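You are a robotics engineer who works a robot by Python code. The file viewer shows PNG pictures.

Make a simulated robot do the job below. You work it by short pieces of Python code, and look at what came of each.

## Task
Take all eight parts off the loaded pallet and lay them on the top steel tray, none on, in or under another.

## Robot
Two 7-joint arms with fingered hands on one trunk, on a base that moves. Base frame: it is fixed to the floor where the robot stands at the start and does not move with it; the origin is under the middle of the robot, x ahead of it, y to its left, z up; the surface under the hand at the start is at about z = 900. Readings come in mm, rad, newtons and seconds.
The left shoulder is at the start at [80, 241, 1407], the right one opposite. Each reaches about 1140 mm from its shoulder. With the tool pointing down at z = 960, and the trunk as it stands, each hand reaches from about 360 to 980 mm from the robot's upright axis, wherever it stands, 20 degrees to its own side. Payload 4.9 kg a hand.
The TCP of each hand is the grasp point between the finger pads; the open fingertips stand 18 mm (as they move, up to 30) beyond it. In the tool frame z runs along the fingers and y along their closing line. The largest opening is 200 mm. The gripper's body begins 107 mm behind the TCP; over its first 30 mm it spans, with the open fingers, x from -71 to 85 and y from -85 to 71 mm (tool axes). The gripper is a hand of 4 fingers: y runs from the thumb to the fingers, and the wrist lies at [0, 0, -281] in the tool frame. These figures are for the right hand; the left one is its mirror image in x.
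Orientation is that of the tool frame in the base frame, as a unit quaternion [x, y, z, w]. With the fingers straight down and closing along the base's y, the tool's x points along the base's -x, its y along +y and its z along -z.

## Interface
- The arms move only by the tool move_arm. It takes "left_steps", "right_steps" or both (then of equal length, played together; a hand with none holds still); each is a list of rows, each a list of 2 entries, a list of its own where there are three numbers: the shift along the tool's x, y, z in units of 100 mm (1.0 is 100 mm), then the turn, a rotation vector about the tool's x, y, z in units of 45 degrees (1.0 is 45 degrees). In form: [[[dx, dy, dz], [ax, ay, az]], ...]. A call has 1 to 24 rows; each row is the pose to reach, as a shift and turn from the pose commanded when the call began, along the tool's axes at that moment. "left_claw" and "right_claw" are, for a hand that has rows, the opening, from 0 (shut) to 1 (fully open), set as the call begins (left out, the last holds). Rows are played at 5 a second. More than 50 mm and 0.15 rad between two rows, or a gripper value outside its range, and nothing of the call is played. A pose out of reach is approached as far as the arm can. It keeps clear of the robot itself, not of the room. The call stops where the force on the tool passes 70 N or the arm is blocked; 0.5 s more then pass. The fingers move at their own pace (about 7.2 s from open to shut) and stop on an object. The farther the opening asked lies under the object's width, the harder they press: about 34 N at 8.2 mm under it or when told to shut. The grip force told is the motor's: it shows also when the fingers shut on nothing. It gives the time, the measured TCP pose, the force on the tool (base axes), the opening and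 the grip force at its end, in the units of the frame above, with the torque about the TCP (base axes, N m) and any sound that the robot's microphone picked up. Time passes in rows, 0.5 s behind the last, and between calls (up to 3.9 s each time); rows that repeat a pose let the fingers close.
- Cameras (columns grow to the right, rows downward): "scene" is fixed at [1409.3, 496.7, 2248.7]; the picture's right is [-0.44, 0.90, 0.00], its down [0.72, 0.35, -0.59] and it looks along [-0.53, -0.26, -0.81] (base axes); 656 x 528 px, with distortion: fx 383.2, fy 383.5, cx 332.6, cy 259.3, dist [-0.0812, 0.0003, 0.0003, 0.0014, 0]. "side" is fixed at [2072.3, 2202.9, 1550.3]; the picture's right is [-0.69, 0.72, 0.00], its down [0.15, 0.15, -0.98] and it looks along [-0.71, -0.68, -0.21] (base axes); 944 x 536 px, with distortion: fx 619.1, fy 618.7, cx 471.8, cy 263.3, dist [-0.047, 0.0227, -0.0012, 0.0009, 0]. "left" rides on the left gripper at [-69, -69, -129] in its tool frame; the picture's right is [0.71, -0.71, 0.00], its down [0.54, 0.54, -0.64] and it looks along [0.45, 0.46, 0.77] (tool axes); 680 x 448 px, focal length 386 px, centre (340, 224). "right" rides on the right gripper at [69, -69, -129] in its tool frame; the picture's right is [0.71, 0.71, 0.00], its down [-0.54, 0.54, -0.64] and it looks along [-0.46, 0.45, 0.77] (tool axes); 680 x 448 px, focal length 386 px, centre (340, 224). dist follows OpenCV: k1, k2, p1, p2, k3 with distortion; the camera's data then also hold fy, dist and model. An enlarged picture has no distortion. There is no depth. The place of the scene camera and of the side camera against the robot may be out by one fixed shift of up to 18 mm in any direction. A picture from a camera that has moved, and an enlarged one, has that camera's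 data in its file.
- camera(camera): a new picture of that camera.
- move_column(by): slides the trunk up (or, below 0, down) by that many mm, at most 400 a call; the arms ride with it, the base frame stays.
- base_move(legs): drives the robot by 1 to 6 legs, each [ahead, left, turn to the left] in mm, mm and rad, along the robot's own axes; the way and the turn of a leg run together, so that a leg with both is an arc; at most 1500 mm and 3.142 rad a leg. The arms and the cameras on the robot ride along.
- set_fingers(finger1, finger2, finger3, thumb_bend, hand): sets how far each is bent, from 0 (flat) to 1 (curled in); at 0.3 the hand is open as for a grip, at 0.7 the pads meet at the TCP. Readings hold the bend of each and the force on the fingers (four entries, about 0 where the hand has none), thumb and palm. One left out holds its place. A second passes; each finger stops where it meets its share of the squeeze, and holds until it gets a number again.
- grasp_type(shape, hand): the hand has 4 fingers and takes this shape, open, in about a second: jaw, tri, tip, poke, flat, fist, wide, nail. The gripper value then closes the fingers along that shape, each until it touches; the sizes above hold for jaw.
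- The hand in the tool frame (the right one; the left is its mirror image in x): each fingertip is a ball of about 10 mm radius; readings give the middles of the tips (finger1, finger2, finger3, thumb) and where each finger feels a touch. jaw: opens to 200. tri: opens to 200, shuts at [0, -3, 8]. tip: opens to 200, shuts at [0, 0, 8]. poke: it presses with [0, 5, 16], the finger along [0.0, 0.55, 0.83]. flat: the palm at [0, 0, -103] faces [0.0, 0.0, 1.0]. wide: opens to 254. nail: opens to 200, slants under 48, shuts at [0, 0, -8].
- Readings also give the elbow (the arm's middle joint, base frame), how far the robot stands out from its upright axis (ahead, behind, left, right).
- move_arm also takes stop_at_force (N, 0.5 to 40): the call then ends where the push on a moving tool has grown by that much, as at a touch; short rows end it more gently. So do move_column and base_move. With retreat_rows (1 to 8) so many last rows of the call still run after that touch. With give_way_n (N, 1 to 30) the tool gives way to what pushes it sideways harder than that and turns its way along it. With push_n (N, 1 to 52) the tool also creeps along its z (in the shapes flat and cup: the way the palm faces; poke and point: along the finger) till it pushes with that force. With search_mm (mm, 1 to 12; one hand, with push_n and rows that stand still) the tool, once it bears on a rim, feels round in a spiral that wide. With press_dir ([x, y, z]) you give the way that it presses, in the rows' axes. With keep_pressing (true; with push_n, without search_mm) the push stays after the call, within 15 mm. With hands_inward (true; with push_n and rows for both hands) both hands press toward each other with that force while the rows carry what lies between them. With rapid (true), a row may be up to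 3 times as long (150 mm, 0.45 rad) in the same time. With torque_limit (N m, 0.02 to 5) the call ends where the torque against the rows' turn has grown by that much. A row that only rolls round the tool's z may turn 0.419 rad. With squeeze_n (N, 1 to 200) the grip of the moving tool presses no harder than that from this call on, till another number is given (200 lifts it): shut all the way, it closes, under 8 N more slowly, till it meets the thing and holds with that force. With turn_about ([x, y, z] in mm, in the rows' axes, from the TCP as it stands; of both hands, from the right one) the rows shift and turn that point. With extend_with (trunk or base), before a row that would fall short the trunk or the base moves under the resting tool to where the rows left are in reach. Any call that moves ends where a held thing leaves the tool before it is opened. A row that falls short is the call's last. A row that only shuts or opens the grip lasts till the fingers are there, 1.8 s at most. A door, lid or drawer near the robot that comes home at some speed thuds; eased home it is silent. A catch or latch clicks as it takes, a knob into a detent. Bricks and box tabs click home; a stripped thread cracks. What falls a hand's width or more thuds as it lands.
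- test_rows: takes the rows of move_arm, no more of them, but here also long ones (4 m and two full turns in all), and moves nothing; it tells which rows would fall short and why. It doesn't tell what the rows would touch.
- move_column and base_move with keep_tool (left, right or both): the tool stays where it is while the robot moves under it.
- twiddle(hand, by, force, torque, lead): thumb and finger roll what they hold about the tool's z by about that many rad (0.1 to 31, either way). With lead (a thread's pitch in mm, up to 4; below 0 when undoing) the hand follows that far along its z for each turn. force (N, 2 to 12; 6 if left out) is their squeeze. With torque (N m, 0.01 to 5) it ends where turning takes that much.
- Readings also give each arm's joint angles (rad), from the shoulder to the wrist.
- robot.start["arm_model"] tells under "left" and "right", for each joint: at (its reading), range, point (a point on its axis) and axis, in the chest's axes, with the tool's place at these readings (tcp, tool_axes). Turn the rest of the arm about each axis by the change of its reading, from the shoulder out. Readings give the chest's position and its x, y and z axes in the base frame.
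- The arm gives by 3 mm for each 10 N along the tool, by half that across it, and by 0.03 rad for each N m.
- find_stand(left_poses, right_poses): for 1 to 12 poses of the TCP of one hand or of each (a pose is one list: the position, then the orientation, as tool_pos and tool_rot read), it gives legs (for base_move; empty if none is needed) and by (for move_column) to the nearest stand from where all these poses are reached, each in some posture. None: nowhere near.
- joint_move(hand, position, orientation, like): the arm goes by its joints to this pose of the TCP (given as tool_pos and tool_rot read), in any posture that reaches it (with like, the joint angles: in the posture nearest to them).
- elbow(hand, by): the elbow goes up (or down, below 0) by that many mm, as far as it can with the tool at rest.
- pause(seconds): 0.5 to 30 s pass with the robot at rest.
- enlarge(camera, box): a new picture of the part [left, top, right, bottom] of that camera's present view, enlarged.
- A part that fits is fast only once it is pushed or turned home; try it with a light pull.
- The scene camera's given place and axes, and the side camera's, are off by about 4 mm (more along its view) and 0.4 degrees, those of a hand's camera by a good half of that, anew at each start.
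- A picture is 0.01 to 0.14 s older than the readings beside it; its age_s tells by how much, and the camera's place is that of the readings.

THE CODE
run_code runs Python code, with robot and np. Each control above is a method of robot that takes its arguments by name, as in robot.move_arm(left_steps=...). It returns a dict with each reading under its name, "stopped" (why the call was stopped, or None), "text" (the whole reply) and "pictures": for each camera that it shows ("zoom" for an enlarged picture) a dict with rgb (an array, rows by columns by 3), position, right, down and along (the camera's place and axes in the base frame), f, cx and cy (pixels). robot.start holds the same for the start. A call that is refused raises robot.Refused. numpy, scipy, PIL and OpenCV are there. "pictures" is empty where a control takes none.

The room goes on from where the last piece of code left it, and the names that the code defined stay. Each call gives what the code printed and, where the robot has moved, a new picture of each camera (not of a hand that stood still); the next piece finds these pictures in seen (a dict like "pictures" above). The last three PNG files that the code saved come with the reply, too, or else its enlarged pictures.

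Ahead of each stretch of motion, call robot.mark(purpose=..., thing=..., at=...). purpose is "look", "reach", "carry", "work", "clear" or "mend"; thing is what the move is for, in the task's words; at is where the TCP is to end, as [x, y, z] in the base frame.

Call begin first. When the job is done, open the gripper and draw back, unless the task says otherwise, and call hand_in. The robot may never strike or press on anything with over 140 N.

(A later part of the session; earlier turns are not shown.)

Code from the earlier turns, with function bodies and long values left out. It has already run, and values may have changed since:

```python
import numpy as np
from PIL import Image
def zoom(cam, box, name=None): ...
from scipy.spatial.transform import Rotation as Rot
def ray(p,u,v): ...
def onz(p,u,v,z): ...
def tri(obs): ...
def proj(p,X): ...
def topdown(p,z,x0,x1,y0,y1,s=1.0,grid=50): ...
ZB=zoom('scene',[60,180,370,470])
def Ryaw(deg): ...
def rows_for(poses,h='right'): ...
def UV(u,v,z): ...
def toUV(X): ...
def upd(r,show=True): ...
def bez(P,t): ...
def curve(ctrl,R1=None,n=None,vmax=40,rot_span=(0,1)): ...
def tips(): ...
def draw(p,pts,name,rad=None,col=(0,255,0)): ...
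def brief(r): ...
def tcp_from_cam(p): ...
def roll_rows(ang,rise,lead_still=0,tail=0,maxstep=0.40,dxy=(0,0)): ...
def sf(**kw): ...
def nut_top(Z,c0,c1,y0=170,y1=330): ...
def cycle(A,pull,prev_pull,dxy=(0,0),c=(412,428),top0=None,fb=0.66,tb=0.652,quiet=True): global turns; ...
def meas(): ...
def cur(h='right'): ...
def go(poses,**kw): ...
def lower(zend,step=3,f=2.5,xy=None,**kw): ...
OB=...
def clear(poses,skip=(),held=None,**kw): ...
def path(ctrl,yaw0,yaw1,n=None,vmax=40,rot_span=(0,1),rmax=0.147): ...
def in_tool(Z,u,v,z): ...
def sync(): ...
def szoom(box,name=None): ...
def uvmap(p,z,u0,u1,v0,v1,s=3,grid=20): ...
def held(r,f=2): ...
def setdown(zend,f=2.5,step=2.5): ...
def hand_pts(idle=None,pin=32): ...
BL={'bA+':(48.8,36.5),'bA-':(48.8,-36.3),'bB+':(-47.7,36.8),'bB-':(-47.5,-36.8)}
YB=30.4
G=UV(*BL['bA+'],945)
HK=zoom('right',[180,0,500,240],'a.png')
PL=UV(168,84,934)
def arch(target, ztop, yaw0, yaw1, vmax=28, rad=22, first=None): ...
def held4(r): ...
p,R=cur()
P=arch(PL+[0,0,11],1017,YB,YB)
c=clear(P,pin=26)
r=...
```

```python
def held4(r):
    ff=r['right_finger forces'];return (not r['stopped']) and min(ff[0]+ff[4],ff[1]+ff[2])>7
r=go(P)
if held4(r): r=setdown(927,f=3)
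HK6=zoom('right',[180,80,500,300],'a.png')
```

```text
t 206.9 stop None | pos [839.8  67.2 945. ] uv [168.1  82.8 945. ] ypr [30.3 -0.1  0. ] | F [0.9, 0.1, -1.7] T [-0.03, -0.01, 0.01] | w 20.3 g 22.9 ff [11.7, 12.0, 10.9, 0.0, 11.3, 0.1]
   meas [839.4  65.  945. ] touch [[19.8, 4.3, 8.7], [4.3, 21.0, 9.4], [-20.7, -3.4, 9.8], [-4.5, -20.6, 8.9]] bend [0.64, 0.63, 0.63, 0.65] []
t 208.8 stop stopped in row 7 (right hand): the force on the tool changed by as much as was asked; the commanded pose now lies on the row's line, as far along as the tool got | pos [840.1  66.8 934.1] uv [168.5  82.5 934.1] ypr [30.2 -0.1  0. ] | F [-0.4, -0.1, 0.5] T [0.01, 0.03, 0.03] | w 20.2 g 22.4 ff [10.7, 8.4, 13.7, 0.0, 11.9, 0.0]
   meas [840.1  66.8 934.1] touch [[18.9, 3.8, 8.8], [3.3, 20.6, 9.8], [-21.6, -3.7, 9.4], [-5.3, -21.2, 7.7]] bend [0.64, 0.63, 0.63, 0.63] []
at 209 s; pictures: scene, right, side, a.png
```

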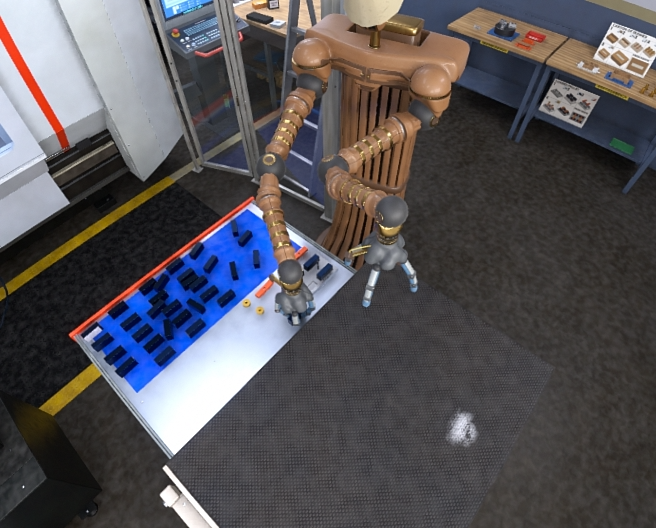

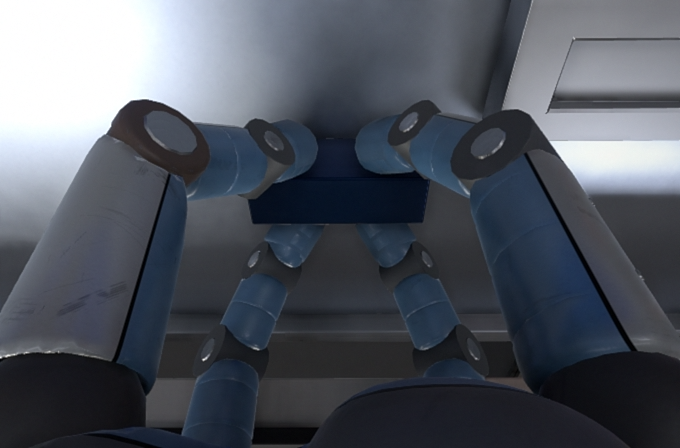

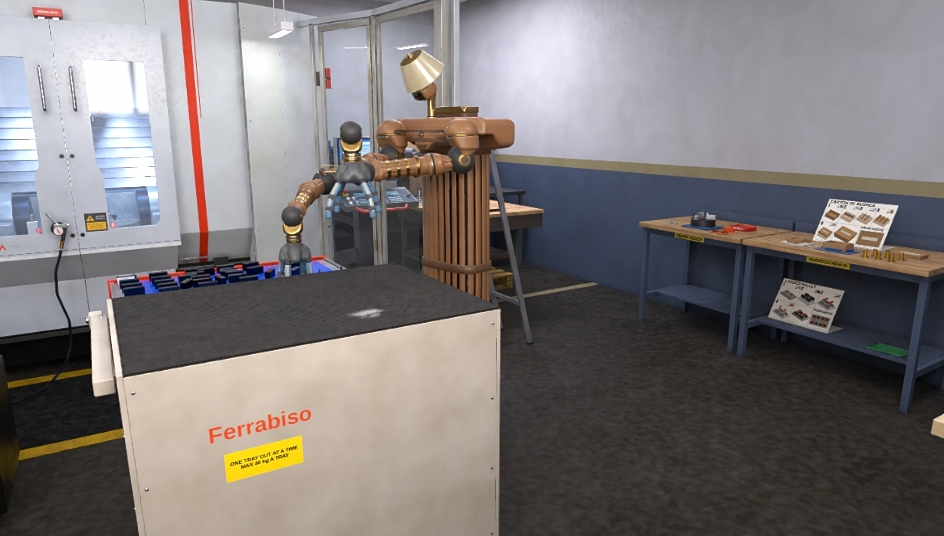

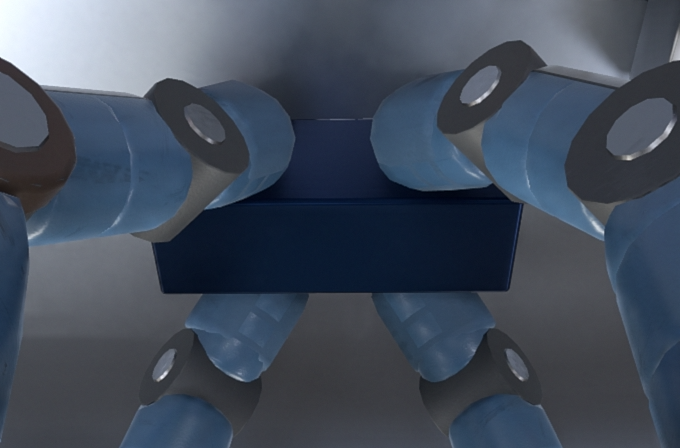

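```python
def release4(thing):
    robot.mark(purpose="clear",thing=thing+", laid on the tray",at=list(cur()[0]))
    r=sf(finger1=0.575,finger2=0.575,finger3=0.575,thumb_bend=0.575)
    ft=np.array(r['right_fingertips']);rad=np.linalg.norm(ft[:,:2],axis=1)
    assert rad.min()>36 and max(r['right_finger forces'])<0.8, 'fingers not clear'
def move_block(key,thing,place,ztop_in=1012,ztop_out=1014):
    G=UV(*BL[key],945.3)
    P=arch(G,ztop_in,YB,YB,vmax=30,rad=18);c=clear(P,pin=41.5);print(c)
    assert min(v[0] for v in c[0].values())>3
    robot.mark(purpose="reach",thing=thing+" on the loaded pallet",at=list(G))
    r=go(P);zoom('right',[180,80,500,300],'a.png')
    assert not r['stopped'] and max(r['right_finger forces'])<0.8 and np.linalg.norm(meas()[0]-G)<4.5
    robot.mark(purpose="carry",thing=thing+", to the top steel tray",at=list(place))
    r=sf(finger1=0.65,finger2=0.65,finger3=0.65,thumb_bend=0.648)
    assert sorted(r['right_finger forces'])[2]>1.5
    del OB[key]
    p,R=cur()
    r=go([(p+[0,0,z],R) for z in (2,7,12)],stop_at_force=15)
    assert held4(r)
    P=arch(place+[0,0,6],ztop_out,YB,YB,vmax=28,rad=18);c=clear(P,pin=26);print(c)
    assert min(v[0] for v in c[0].values())>4
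    r=go(P);assert held4(r)
    r=setdown(927,f=3)
    q=toUV(cur()[0]);OB['p'+key]=(q[0],q[1],37.5,11.8,937)
    print('open clearance',clear([cur()],pin=41.5,skip=('p'+key,)))
    zoom('right',[180,80,500,300],'b.png')
OB['pbA+']=(168.3,82.7,37.5,11.8,937)
release4("far left block")
move_block('bA-',"far right block",UV(168,20,934))
```

```text
t 209.8 stop None | pos [839.9  67.  934.1] uv [168.3  82.7 934.1] ypr [30.2 -0.1  0. ] | F [-0.3, 0.2, -0.4] T [0.02, 0.0, 0.02] | w 43.1 g 0.1 ff [0.0, 0.0, 0.1, 0.0, 0.0, 0.0]
   tips [[41.3, -1.0, 7.7], [0.4, 41.0, 9.5], [-41.9, -0.1, 9.5], [0.1, -41.6, 7.9]] touch None
({'plate': (6.8, 14), 'studA': (13.2, 12), 'bA-': (6.0, 13), 'bB+': (18.5, 14), 'pbA+': (5.9, 1)}, 14)
t 213.8 stop None | pos [694.4 -18.  945.5] uv [ 48.9 -36.3 945.5] ypr [30.5  0.1 -0. ] | F [-0.7, 0.3, 0.1] T [0.02, -0.02, -0.02] | w 43.6 g 0.1 ff [0.0, 0.0, 0.0, 0.0, 0.0, 0.0]
   meas [694.6 -18.  946. ] touch None bend [0.57, 0.57, 0.57, 0.57] []
t 215.1 stop None | pos [694.4 -18.  945.5] uv [ 48.9 -36.3 945.5] ypr [30.5  0.1 -0. ] | F [-0.1, 0.2, 0.4] T [0.08, 0.05, -0.03] | w 19.5 g 12.1 ff [5.6, 6.7, 5.3, 0.0, 6.0, 0.1]
   tips [[24.6, -1.6, 10.1], [-2.7, 27.0, 11.1], [-27.4, 2.0, 10.6], [0.5, -26.2, 8.7]] touch [[18.3, 4.3, 9.9], [3.0, 22.4, 11.1], [-23.7, -3.6, 10.9], [-5.7, -19.6, 8.9]]
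t 216.2 stop None | pos [694.9 -18.1 957.1] uv [ 49.4 -36.2 957.1] ypr [30.6  0.  -0.1] | F [-0.4, 1.1, -2.0] T [0.03, 0.04, -0.02] | w 19.8 g 10.2 ff [5.5, 5.3, 4.6, 0.0, 4.7, 0.1]
   meas [695.8 -18.2 956.3] touch [[20.1, 2.4, 8.8], [4.3, 21.6, 9.8], [-22.1, -2.4, 11.5], [-4.1, -21.3, 9.7]] bend [0.63, 0.63, 0.62, 0.65] []
({'studA': (7.5, 1), 'pbA+': (14.0, 13)}, 13)
t 219.4 stop None | pos [823.5   6.5 939.9] uv [167.7  20.  939.9] ypr [30.5 -0.  -0.1] | F [0.0, -0.2, -1.8] T [-0.03, 0.01, 0.01] | w 19.8 g 17.1 ff [11.6, 11.4, 5.7, 0.0, 5.3, 0.0]
   meas [822.9   6.6 939.6] touch [[19.9, 2.7, 9.4], [4.3, 20.6, 9.2], [-21.7, -2.3, 11.0], [-4.8, -19.8, 7.6]] bend [0.64, 0.63, 0.63, 0.64] []
t 220.9 stop stopped in row 5 (right hand): the force on the tool changed by as much as was asked; the commanded pose now lies on the row's line, as far along as the tool got | pos [823.7   6.6 933.5] uv [167.8  20.2 933.5] ypr [30.6 -0.2 -0.2] | F [-0.1, 1.3, 0.2] T [-0.01, -0.06, 0.01] | w 19.3 g 18.1 ff [11.5, 11.4, 6.4, 0.1, 5.9, 0.0]
   meas [823.7   6.6 933.5] touch [[19.8, 3.3, 8.5], [3.9, 21.2, 9.0], [-21.7, -1.6, 10.3], [-5.3, -20.9, 7.3]] bend [0.64, 0.63, 0.63, 0.63] []
open clearance ({'pbA+': (1.2, 1)}, 1)
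at 221 s; pictures: scene, right, side, a.png, b.png
```

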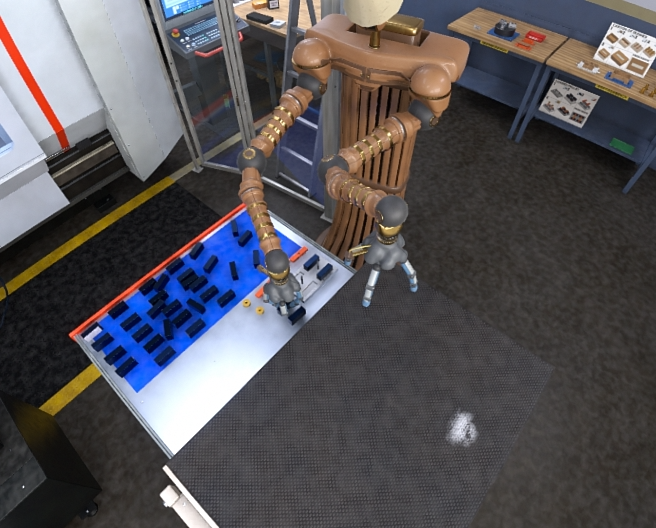

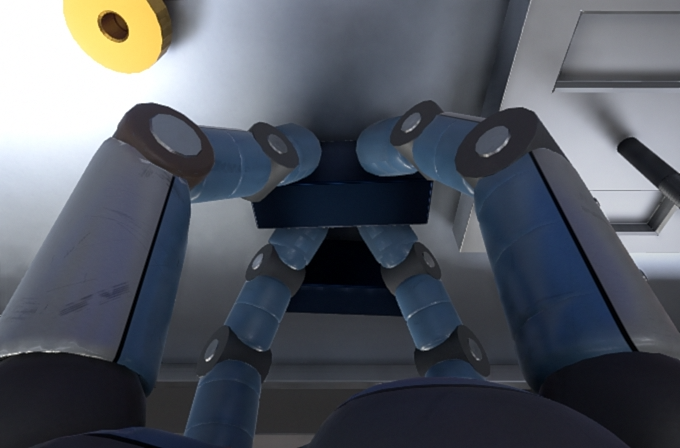

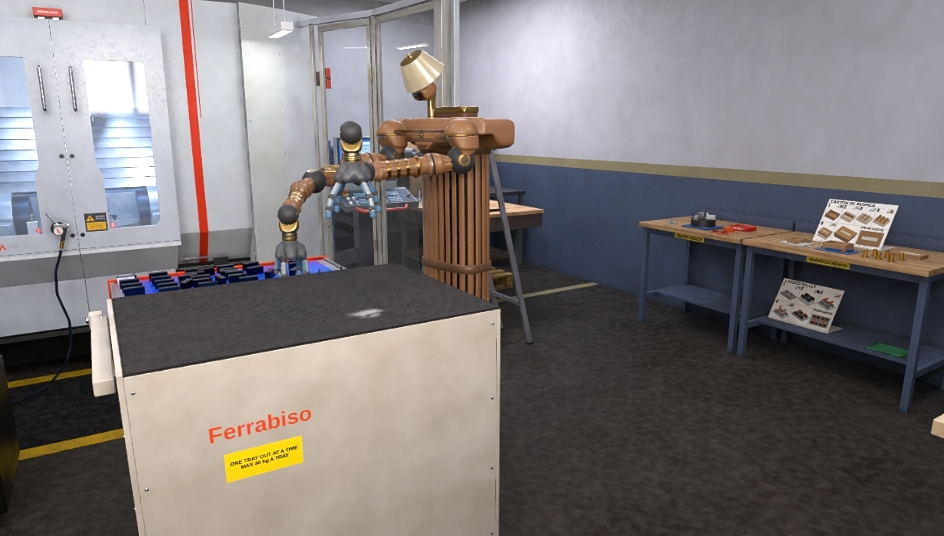

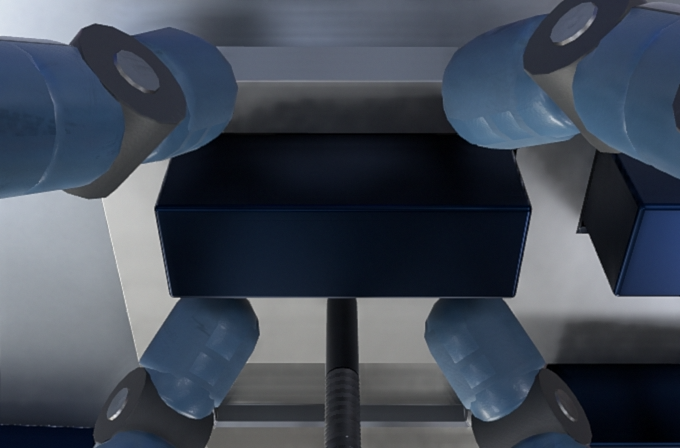

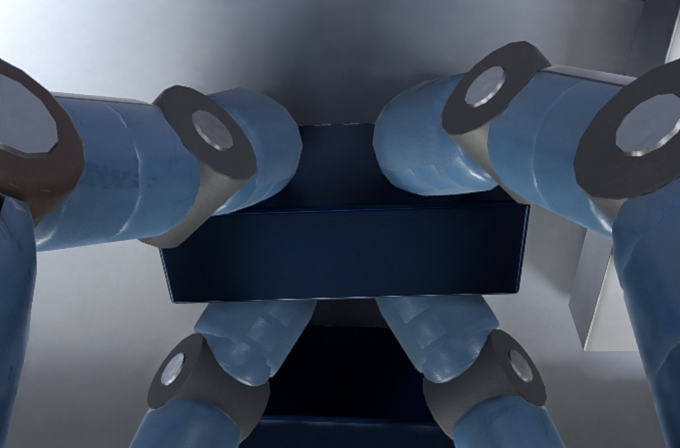

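```python
def release4(thing,b=0.588):
    robot.mark(purpose="clear",thing=thing+", laid on the tray",at=list(cur()[0]))
    r=sf(finger1=b,finger2=b,finger3=b,thumb_bend=b)
    ft=np.array(r['right_fingertips']);rad=np.linalg.norm(ft[:,:2],axis=1)
    assert rad.min()>34 and max(r['right_finger forces'])<0.8, 'fingers not clear'
import inspect
_clear=clear
def clear(poses,**kw):
    if kw.get('pin')==41.5: kw['pin']=38.3
    return _clear(poses,**kw)
release4("far right block")
move_block('bB+',"near left block",UV(167,-45,934))
```

```text
t 222.1 stop None | pos [823.6   6.5 933.5] uv [167.7  20.  933.5] ypr [30.6 -0.2 -0.2] | F [-0.7, -0.1, 0.5] T [-0.02, -0.03, -0.03] | w 41.0 g 0.0 ff [0.0, 0.1, 0.1, 0.0, 0.0, 0.0]
   tips [[39.2, -0.1, 7.0], [-0.1, 40.1, 7.1], [-39.2, 1.1, 9.6], [0.2, -40.3, 7.9]] touch None
({'plate': (6.8, 17), 'studA': (19.5, 9), 'studB': (12.0, 17), 'bB+': (3.3, 17), 'bB-': (13.5, 17), 'pbA+': (4.3, 1), 'pbA-': (3.7, 2)}, 17)
t 225.8 stop None | pos [618.5  77.6 945.2] uv [-48.7  37.2 945.2] ypr [30.2  0.2  0. ] | F [-0.1, -0.6, -0.5] T [0.0, -0.02, 0.01] | w 41.0 g 0.1 ff [0.0, 0.0, 0.1, 0.0, 0.0, 0.0]
   meas [616.9  78.7 944.9] touch None bend [0.58, 0.58, 0.58, 0.58] []
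t 227.0 stop None | pos [618.5  77.6 945.2] uv [-48.7  37.2 945.2] ypr [30.2  0.2  0. ] | F [1.5, -1.4, 0.7] T [-0.03, 0.03, -0.03] | w 17.9 g 19.0 ff [8.9, 8.1, 10.0, 0.1, 10.9, 0.0]
   tips [[23.8, -1.6, 9.6], [-2.1, 27.3, 10.2], [-26.9, 1.2, 10.2], [0.2, -25.1, 6.9]] touch [[18.5, 3.2, 9.6], [3.2, 22.6, 9.4], [-22.3, -3.6, 8.9], [-5.6, -19.9, 8.0]]
t 228.1 stop None | pos [618.5  78.2 957.2] uv [-48.8  37.7 957.2] ypr [30.2  0.2  0.1] | F [-0.7, -0.1, -1.1] T [0.0, 0.0, 0.02] | w 17.9 g 22.9 ff [11.1, 10.3, 12.3, 0.1, 11.4, 0.0]
   meas [618.6  79.3 957.3] touch [[19.0, 2.8, 9.7], [4.1, 21.6, 9.2], [-22.6, -4.1, 9.1], [-4.8, -19.5, 7.2]] bend [0.64, 0.63, 0.62, 0.63] []
({'studB': (8.9, 1), 'pbA-': (16.0, 18)}, 18)
t 232.1 stop None | pos [806.9 -56.8 940.4] uv [167.6 -45.4 940.4] ypr [30.2 -0.  -0.1] | F [0.2, -1.1, -1.3] T [-0.01, -0.02, 0.0] | w 17.9 g 22.1 ff [11.2, 10.1, 12.3, 0.0, 11.4, 0.0]
   meas [807.8 -57.8 941.1] touch [[19.2, 3.1, 10.3], [2.9, 21.8, 9.6], [-22.9, -3.8, 8.5], [-4.9, -20.3, 7.2]] bend [0.64, 0.63, 0.62, 0.63] []
t 233.7 stop stopped in row 6 (right hand): the force on the tool changed by as much as was asked; the commanded pose now lies on the row's line, as far along as the tool got | pos [807.6 -56.9 933.2] uv [168.3 -45.4 933.2] ypr [30.1 -0.1 -0.1] | F [-0.2, 0.0, 0.9] T [-0.06, -0.04, -0.04] | w 19.2 g 18.8 ff [8.8, 9.0, 9.6, 0.0, 10.7, 0.0]
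   meas [807.6 -56.9 933.2] touch [[19.4, 2.3, 9.6], [3.4, 19.8, 8.8], [-22.1, -6.8, 9.9], [-4.9, -22.2, 11.7]] bend [0.64, 0.63, 0.62, 0.66] []
open clearance ({'cA': (10.6, 1), 'pbA-': (5.4, 1)}, 1)
at 234 s; pictures: scene, right, side, a.png, b.png
```

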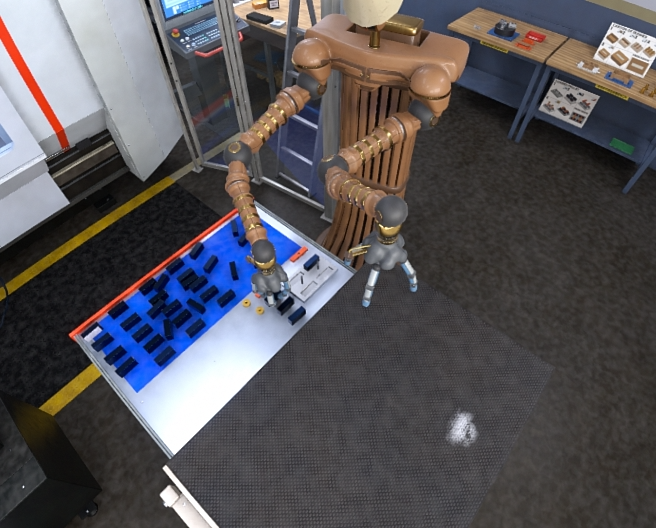

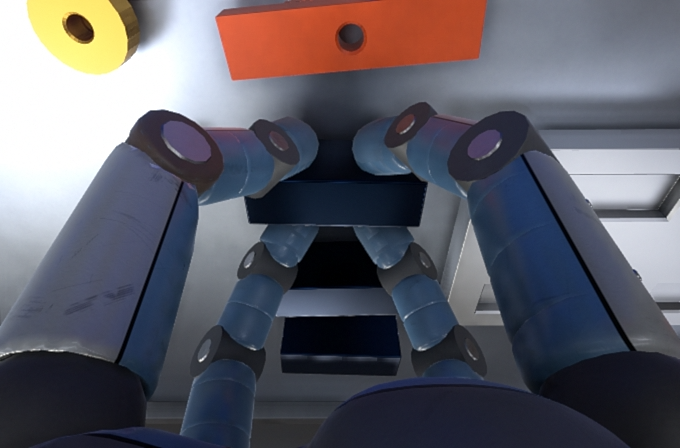

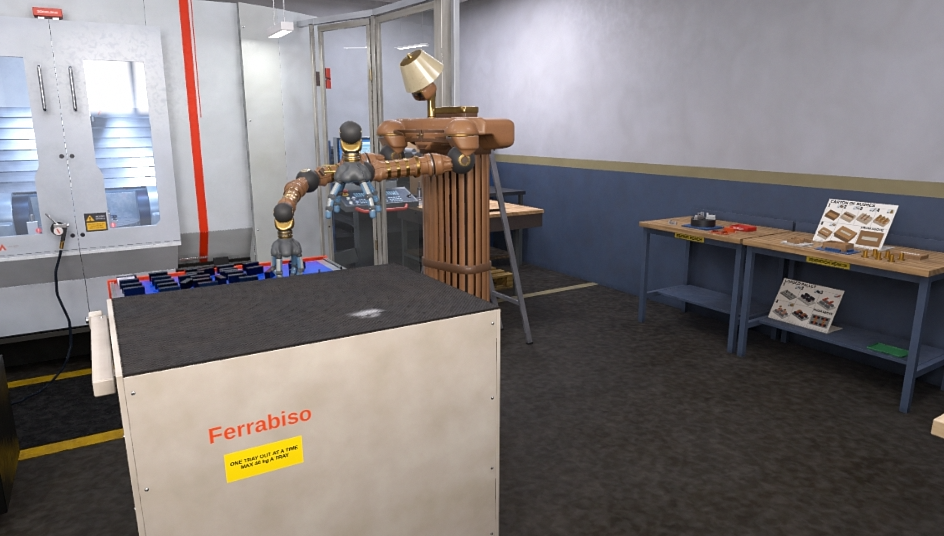

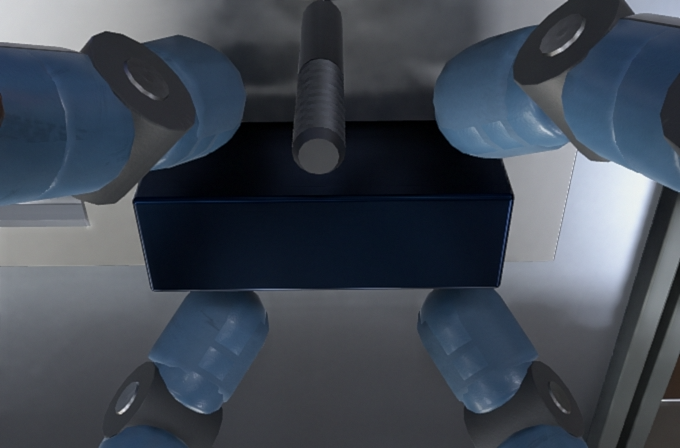

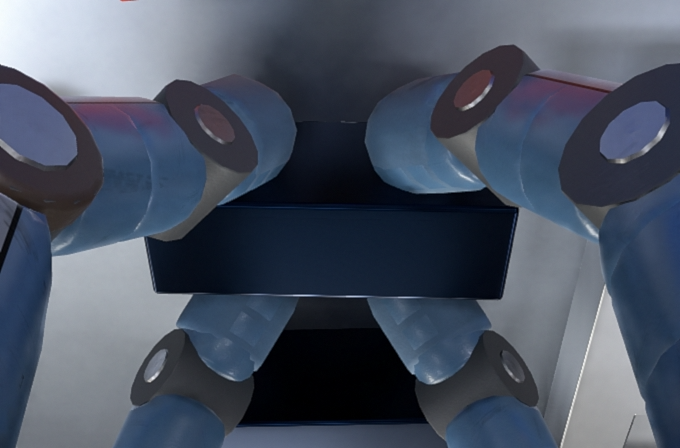

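```python
Z=szoom([215,215,355,345]);uvmap(Z,917,-150,320,-240,130,2,50).save('a.png')
```

```text
at 234 s; pictures: a.png
```

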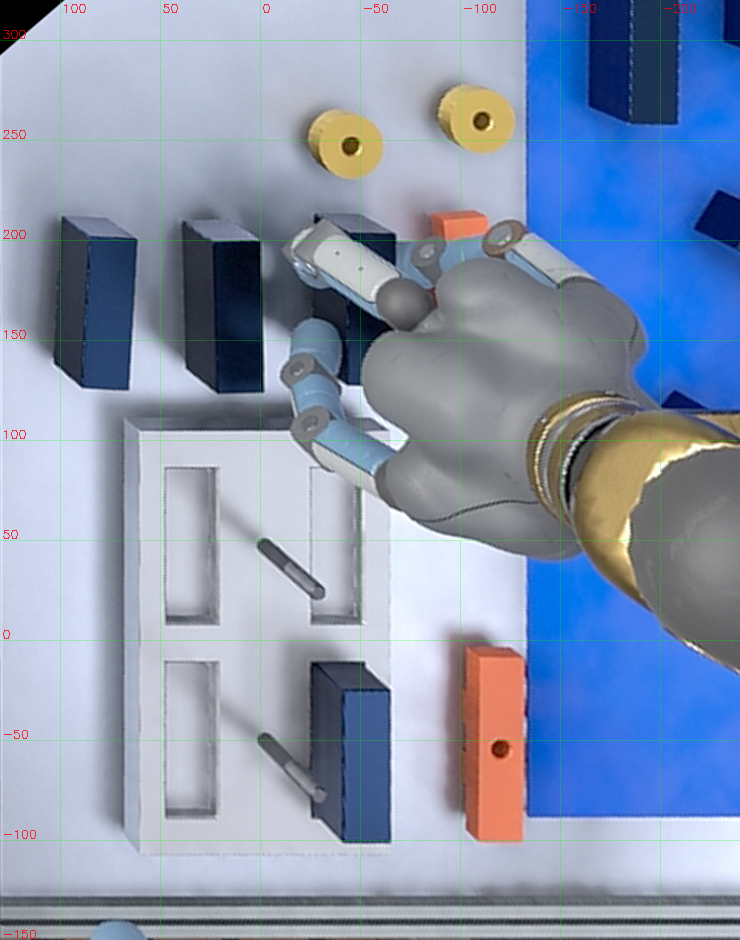

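```python
release4("near left block")
BL['bB-']=(-46.8,-37.0)
move_block('bB-',"near right block",UV(56,-110,934),ztop_in=1010,ztop_out=1004)
```

```text
t 235.0 stop None | pos [807.2 -56.8 933.2] uv [167.8 -45.4 933.2] ypr [30.1 -0.1 -0.1] | F [0.7, 0.3, 0.2] T [0.0, 0.02, 0.03] | w 41.0 g 0.1 ff [0.1, 0.0, 0.0, 0.0, 0.0, 0.0]
   tips [[38.9, -0.9, 7.4], [-1.5, 38.3, 7.8], [-39.1, 0.3, 9.6], [0.3, -41.4, 9.3]] touch None
({'plate': (6.8, 16), 'studA': (18.7, 10), 'studB': (11.0, 13), 'bB-': (3.1, 16), 'cA': (11.6, 1), 'pbA-': (6.5, 1), 'pbB+': (3.6, 1)}, 16)
t 238.6 stop None | pos [601.7   5.5 945.5] uv [-46.7 -36.9 945.5] ypr [30.5  0.  -0. ] | F [0.8, 0.3, -0.4] T [-0.03, -0.02, 0.0] | w 41.9 g 0.0 ff [0.0, 0.0, 0.1, 0.0, 0.0, 0.1]
   meas [601.9   5.7 946. ] touch None bend [0.58, 0.58, 0.58, 0.58] []
t 239.9 stop None | pos [601.7   5.5 945.5] uv [-46.7 -36.9 945.5] ypr [30.5  0.  -0. ] | F [0.4, 1.8, -0.3] T [0.07, 0.02, -0.07] | w 18.2 g 15.6 ff [6.3, 8.9, 8.4, 0.0, 8.7, 0.0]
   tips [[24.6, -1.7, 9.4], [-0.6, 27.0, 9.5], [-27.3, 2.1, 10.5], [0.4, -26.2, 8.5]] touch [[18.0, 2.7, 10.3], [3.5, 21.7, 10.7], [-21.7, -4.3, 10.9], [-5.0, -19.4, 8.1]]
t 241.0 stop None | pos [601.6   4.8 957. ] uv [-46.7 -37.5 957. ] ypr [30.5 -0.1 -0. ] | F [0.0, -0.5, -1.8] T [0.0, 0.02, -0.01] | w 19.6 g 10.6 ff [4.9, 5.4, 5.2, 0.0, 5.6, 0.1]
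   meas [601.4   3.6 956.1] touch [[19.9, 3.0, 8.2], [3.9, 21.5, 9.9], [-22.5, -4.2, 9.9], [-3.9, -20.7, 8.6]] bend [0.64, 0.63, 0.62, 0.64] []
({'studB': (8.5, 1)}, 12)
t 243.8 stop None | pos [683.1 -91.2 940.1] uv [  56.4 -110.   940.1] ypr [30.5  0.1  0. ] | F [-0.5, -0.3, -1.4] T [-0.02, 0.0, 0.02] | w 20.6 g 21.3 ff [10.9, 10.8, 11.2, 0.0, 11.2, 0.0]
   meas [683.8 -91.4 940.3] touch [[19.7, 4.4, 8.0], [3.4, 21.1, 9.5], [-21.6, -3.7, 10.3], [-4.6, -21.4, 7.7]] bend [0.64, 0.63, 0.63, 0.64] []
t 245.3 stop stopped in row 5 (right hand): the force on the tool changed by as much as was asked; the commanded pose now lies on the row's line, as far along as the tool got | pos [682.8 -91.4 933.8] uv [  56.2 -110.2  933.8] ypr [30.5  0.1 -0. ] | F [0.5, 0.8, 0.0] T [0.0, -0.06, 0.03] | w 20.3 g 22.3 ff [10.9, 10.9, 11.6, 0.0, 11.7, 0.0]
   meas [682.8 -91.4 933.8] touch [[20.3, 3.7, 9.2], [2.6, 20.5, 8.6], [-22.0, -4.4, 9.7], [-4.8, -20.6, 8.1]] bend [0.64, 0.63, 0.63, 0.64] []
open clearance ({'plate': (10.5, 1)}, 1)
at 245 s; pictures: scene, right, side, a.png, b.png
```

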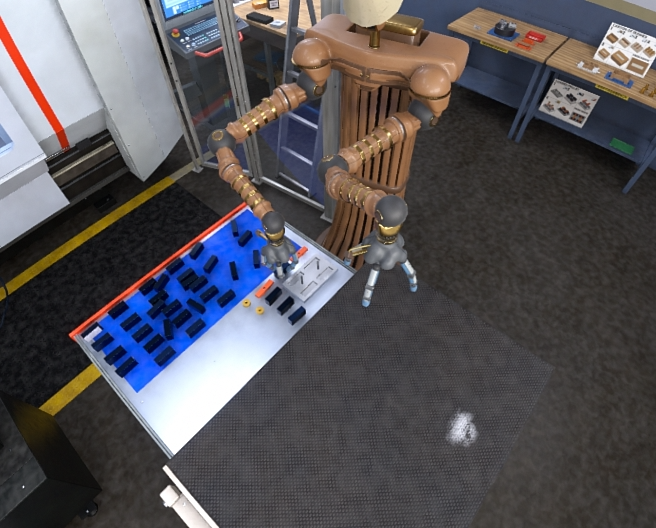

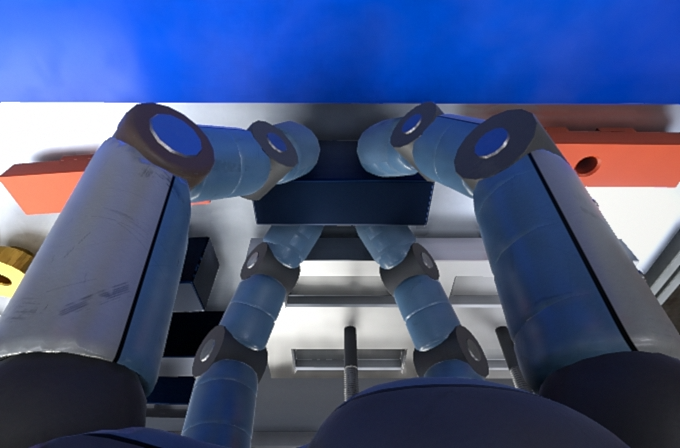

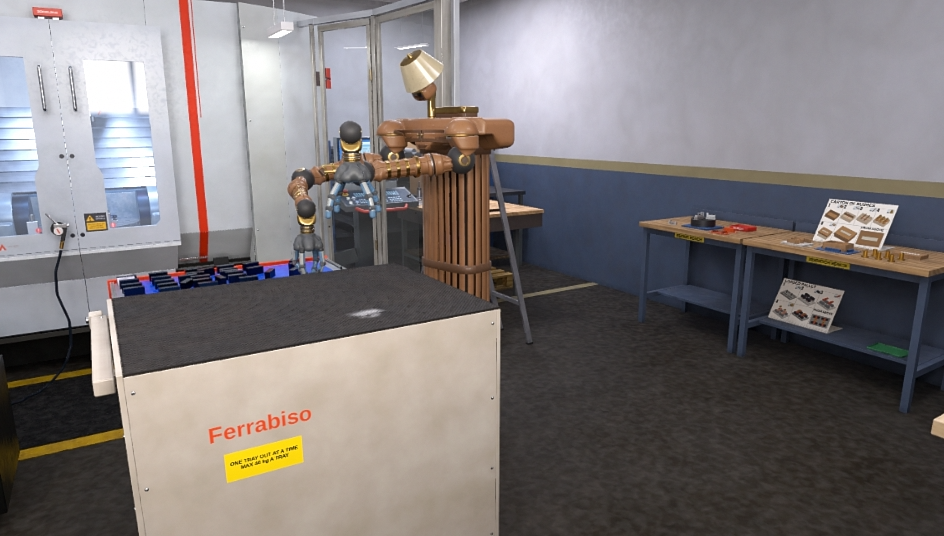

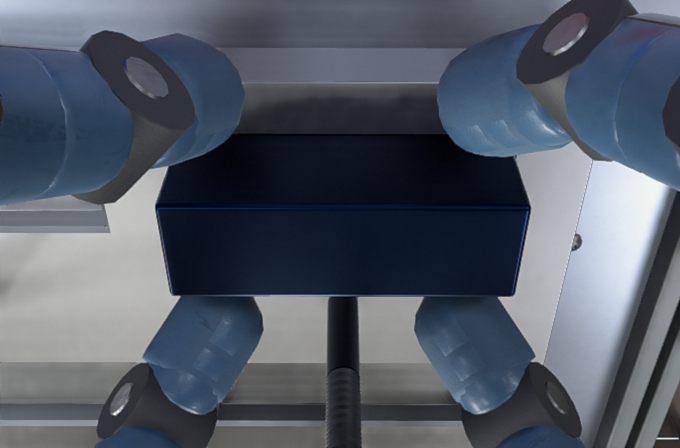

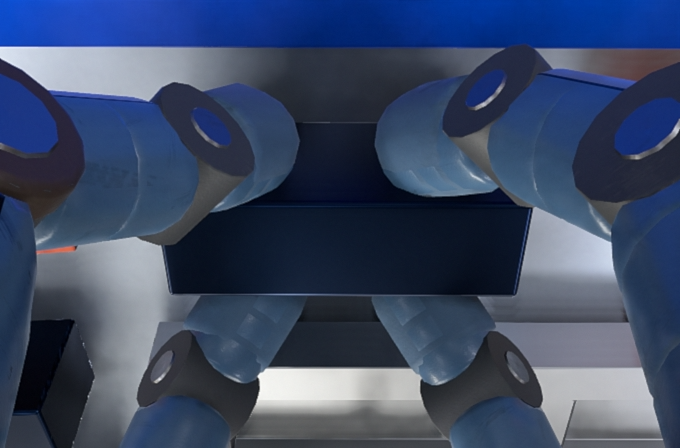

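```python
release4("near right block",0.575)
p,R=cur();END=np.array([690,-290,1190.])
robot.mark(purpose="clear",thing="the parts on the top steel tray",at=list(END))
P=path([p+[0,0,150],p+[0,-40,220],END],YB,5,rot_span=(0.25,1),vmax=38)
r=go(P,right_claw=1.0);print(r['right_shape'],r['right_fingertips'])
Z=szoom([215,215,355,345],'a.png');uvmap(Z,901,-150,340,-260,130,1.9,50).save('b.png')
ZB2=zoom('scene',[60,180,370,470])
Image.fromarray(np.hstack([ZB['rgb'],ZB2['rgb']])).save('c.png')
```

```text
t 246.4 stop None | pos [683.  -91.3 933.8] uv [  56.3 -110.1  933.8] ypr [30.5  0.1 -0. ] | F [-0.2, -0.3, 0.4] T [0.01, 0.01, -0.02] | w 44.2 g 0.1 ff [0.0, 0.0, 0.0, 0.1, 0.0, 0.0]
   tips [[41.5, 0.5, 7.3], [0.4, 42.0, 8.1], [-40.9, -0.5, 7.7], [0.3, -41.7, 8.0]] touch None
t 250.2 stop None | pos [ 690.3 -290.6 1189.7] uv [ 113.6 -301.1 1189.7] ypr [ 5.  -0.1  0.1] | F [-0.4, -0.4, -0.1] T [0.0, -0.01, -0.04] | w 199.4 g 0.1 ff [0.0, 0.0, 0.0, 0.0, 0.1, 0.0]
   meas [ 690.8 -291.7 1189.1] touch None bend [0.0, 0.3, 0.0, 0.3] []
tip [[145.7, 0.6, -13.5], [-0.1, 109.7, 8.5], [-143.9, 0.7, -11.2], [-0.4, -110.0, 8.2]]
at 250 s; pictures: scene, right, side, a.png, b.png, c.png
```

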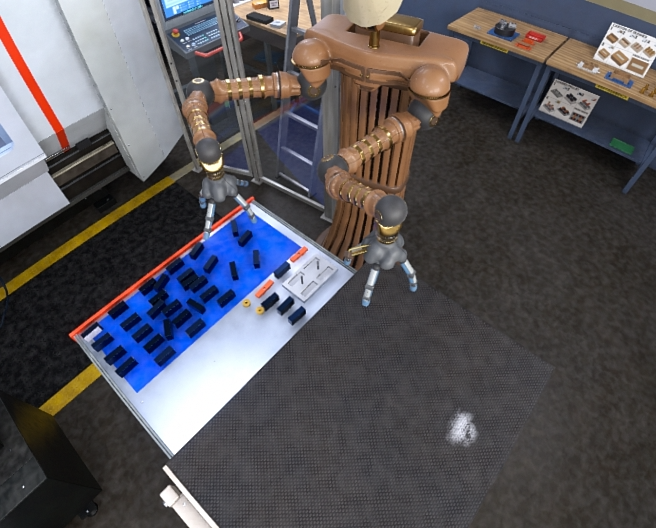

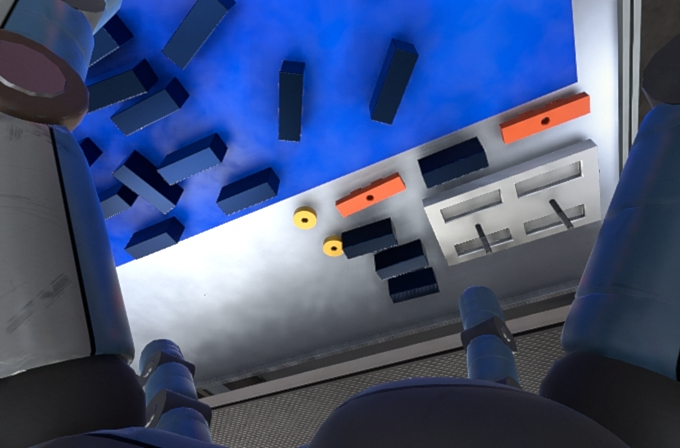

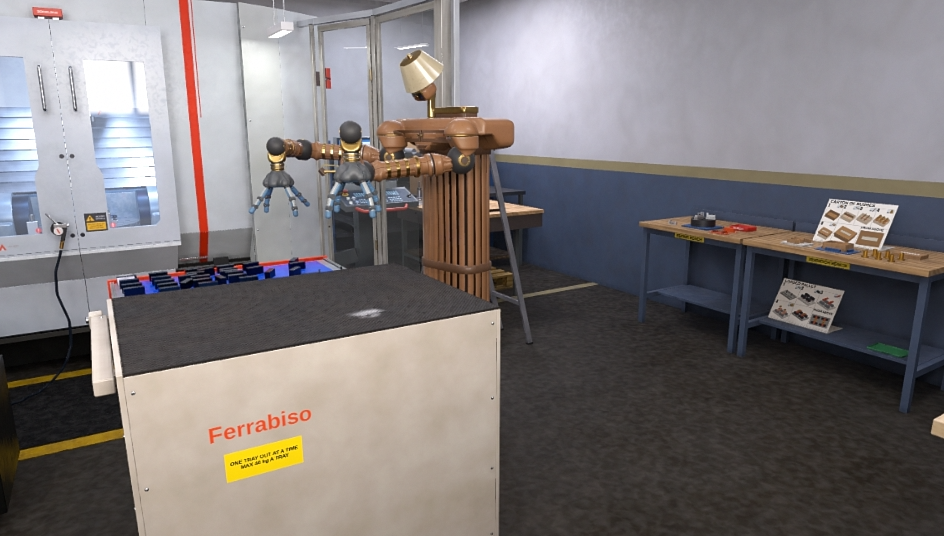

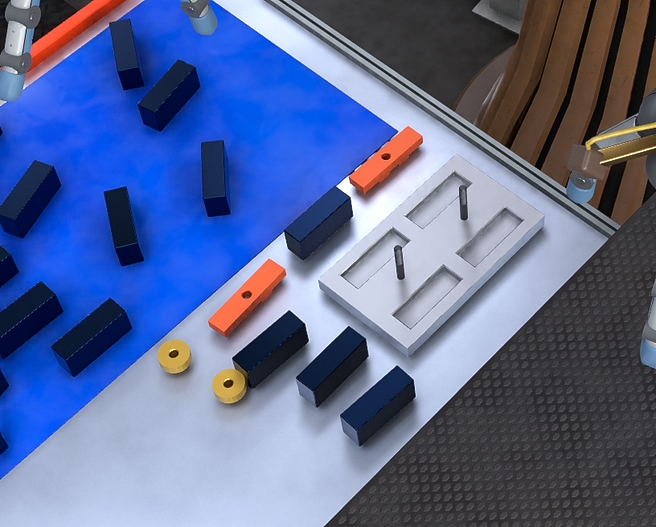

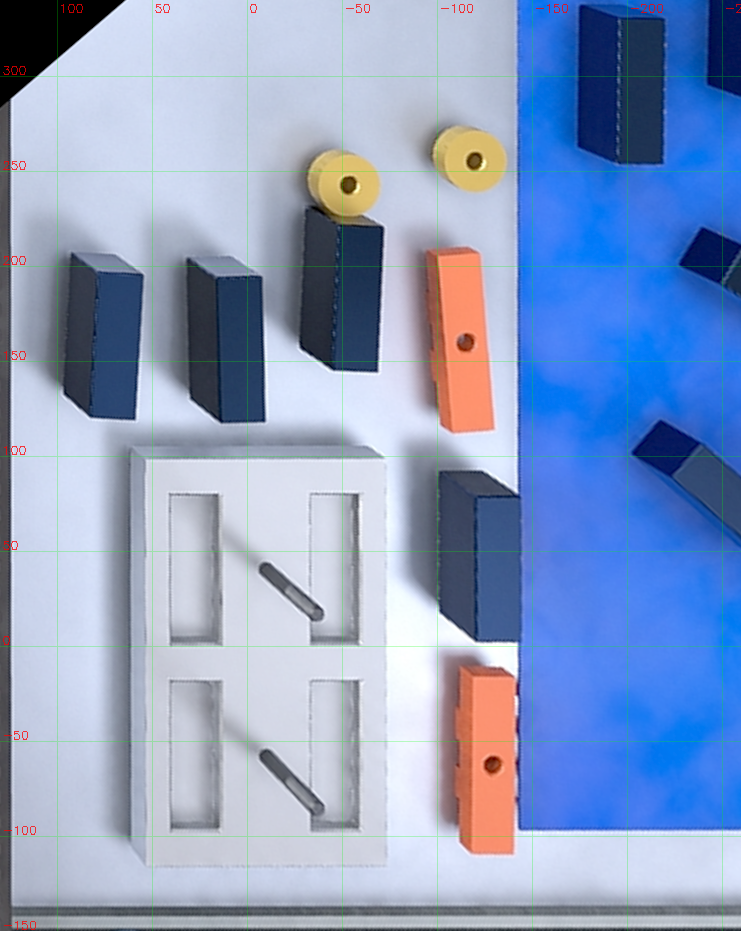

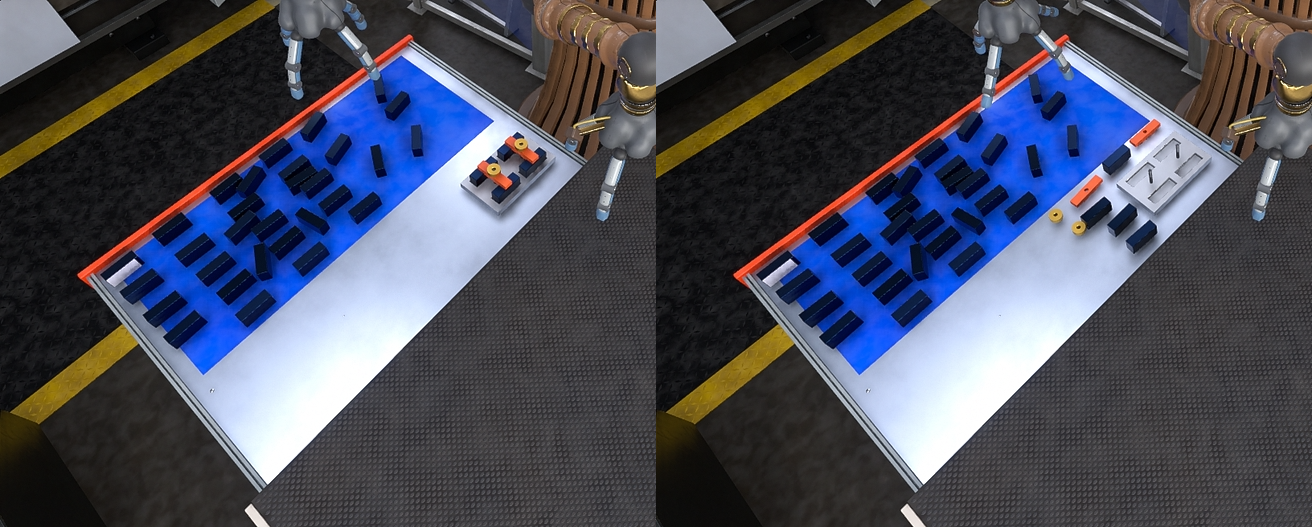

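```python
Zs=szoom([240,285,290,325],'a.png')
Zr=zoom('right',[300,200,410,280],'b.png')
uvmap(Zs,937,120,290,-140,50,4,20).save('c.png')
```

```text
at 250 s; pictures: a.png, b.png, c.png
```

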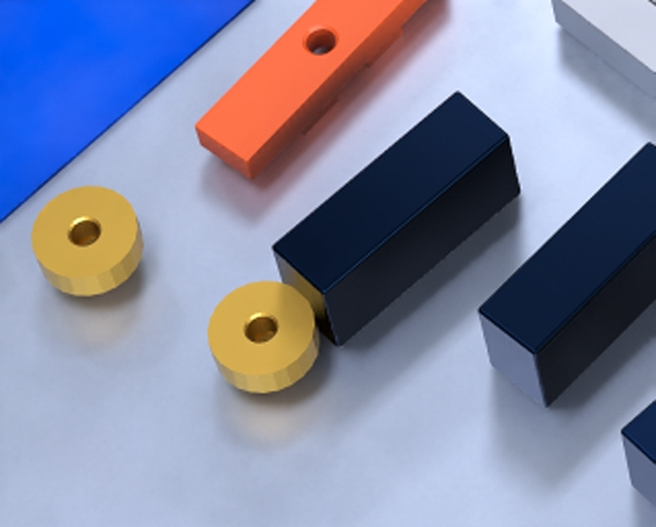

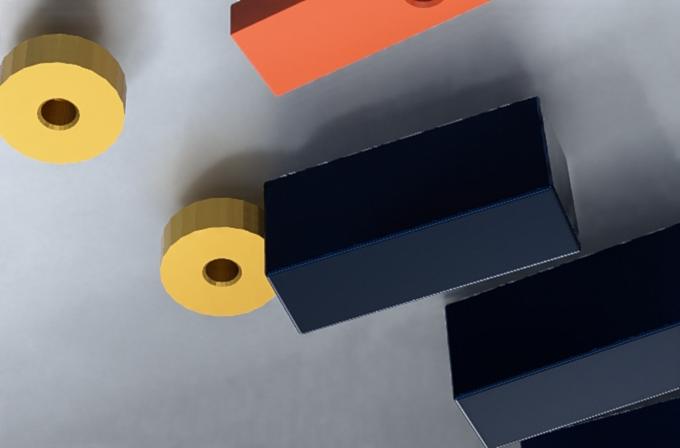

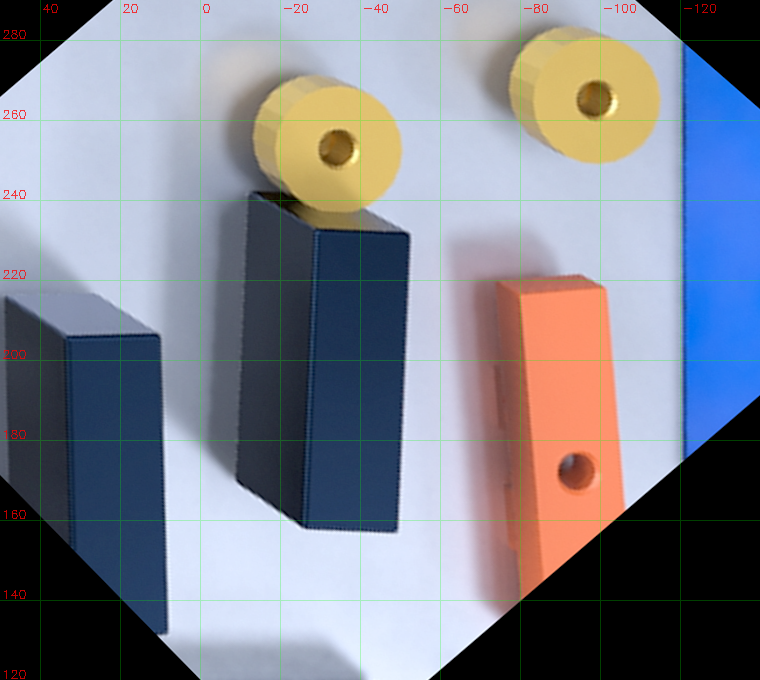

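```python
OB['pbB+']=(195,-39,37.5,12.5,937);OB['pbA-']=(168.5,21,37.5,12,937);OB['nutB']=(247.3,-44,13,13,917)
G=UV(194,-40,937);YM=28.1
robot.mark(purpose="mend",thing="block that touches a nut on the tray",at=list(G))
r=sf(finger1=0.58,finger2=0.593,finger3=0.585,thumb_bend=0.58)
p,R=cur();e=G+[0,0,30]
P=path([e+[-30,-30,150],e+[0,0,70],e],5,YM,rot_span=(0,0.85),vmax=32)
print(clear(P,pin=38))
r=go(P);print(r['right_fingertips'])
HM=zoom('right',[200,60,480,260],'a.png');print(tcp_from_cam(HM))
```

```text
t 251.4 stop None | pos [ 690.3 -290.6 1189.7] uv [ 113.6 -301.1 1189.7] ypr [ 5.  -0.1  0.1] | F [-0.3, 0.4, 0.1] T [0.03, -0.01, -0.01] | w 97.8 g 0.1 ff [0.1, 0.1, 0.1, 0.0, 0.0, 0.1]
   tips [[101.8, 0.0, 13.2], [-0.1, 57.1, 14.7], [-101.4, 0.0, 13.8], [0.6, -48.7, 12.3]] touch None
({'pbA-': (18.3, 17), 'pbB+': (12.8, 17)}, 17)
t 255.8 stop None | pos [834.4 -58.6 967.3] uv [194.6 -40.3 967.3] ypr [28.2  0.  -0. ] | F [0.2, -0.1, 0.1] T [-0.03, 0.01, 0.0] | w 44.7 g 0.0 ff [0.0, 0.0, 0.0, 0.0, 0.0, 0.1]
   meas [835.3 -59.4 967.9] touch None bend [0.57, 0.59, 0.58, 0.57] []
[[43.3, 0.0, 7.9], [-0.4, 37.5, 8.8], [-40.0, -0.1, 7.2], [-0.9, -42.0, 8.5]]
(array([832.7, -58.5, 967.7]), array([28.3,  0.1, -0. ]))
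at 256 s; pictures: scene, right, side, a.png
```

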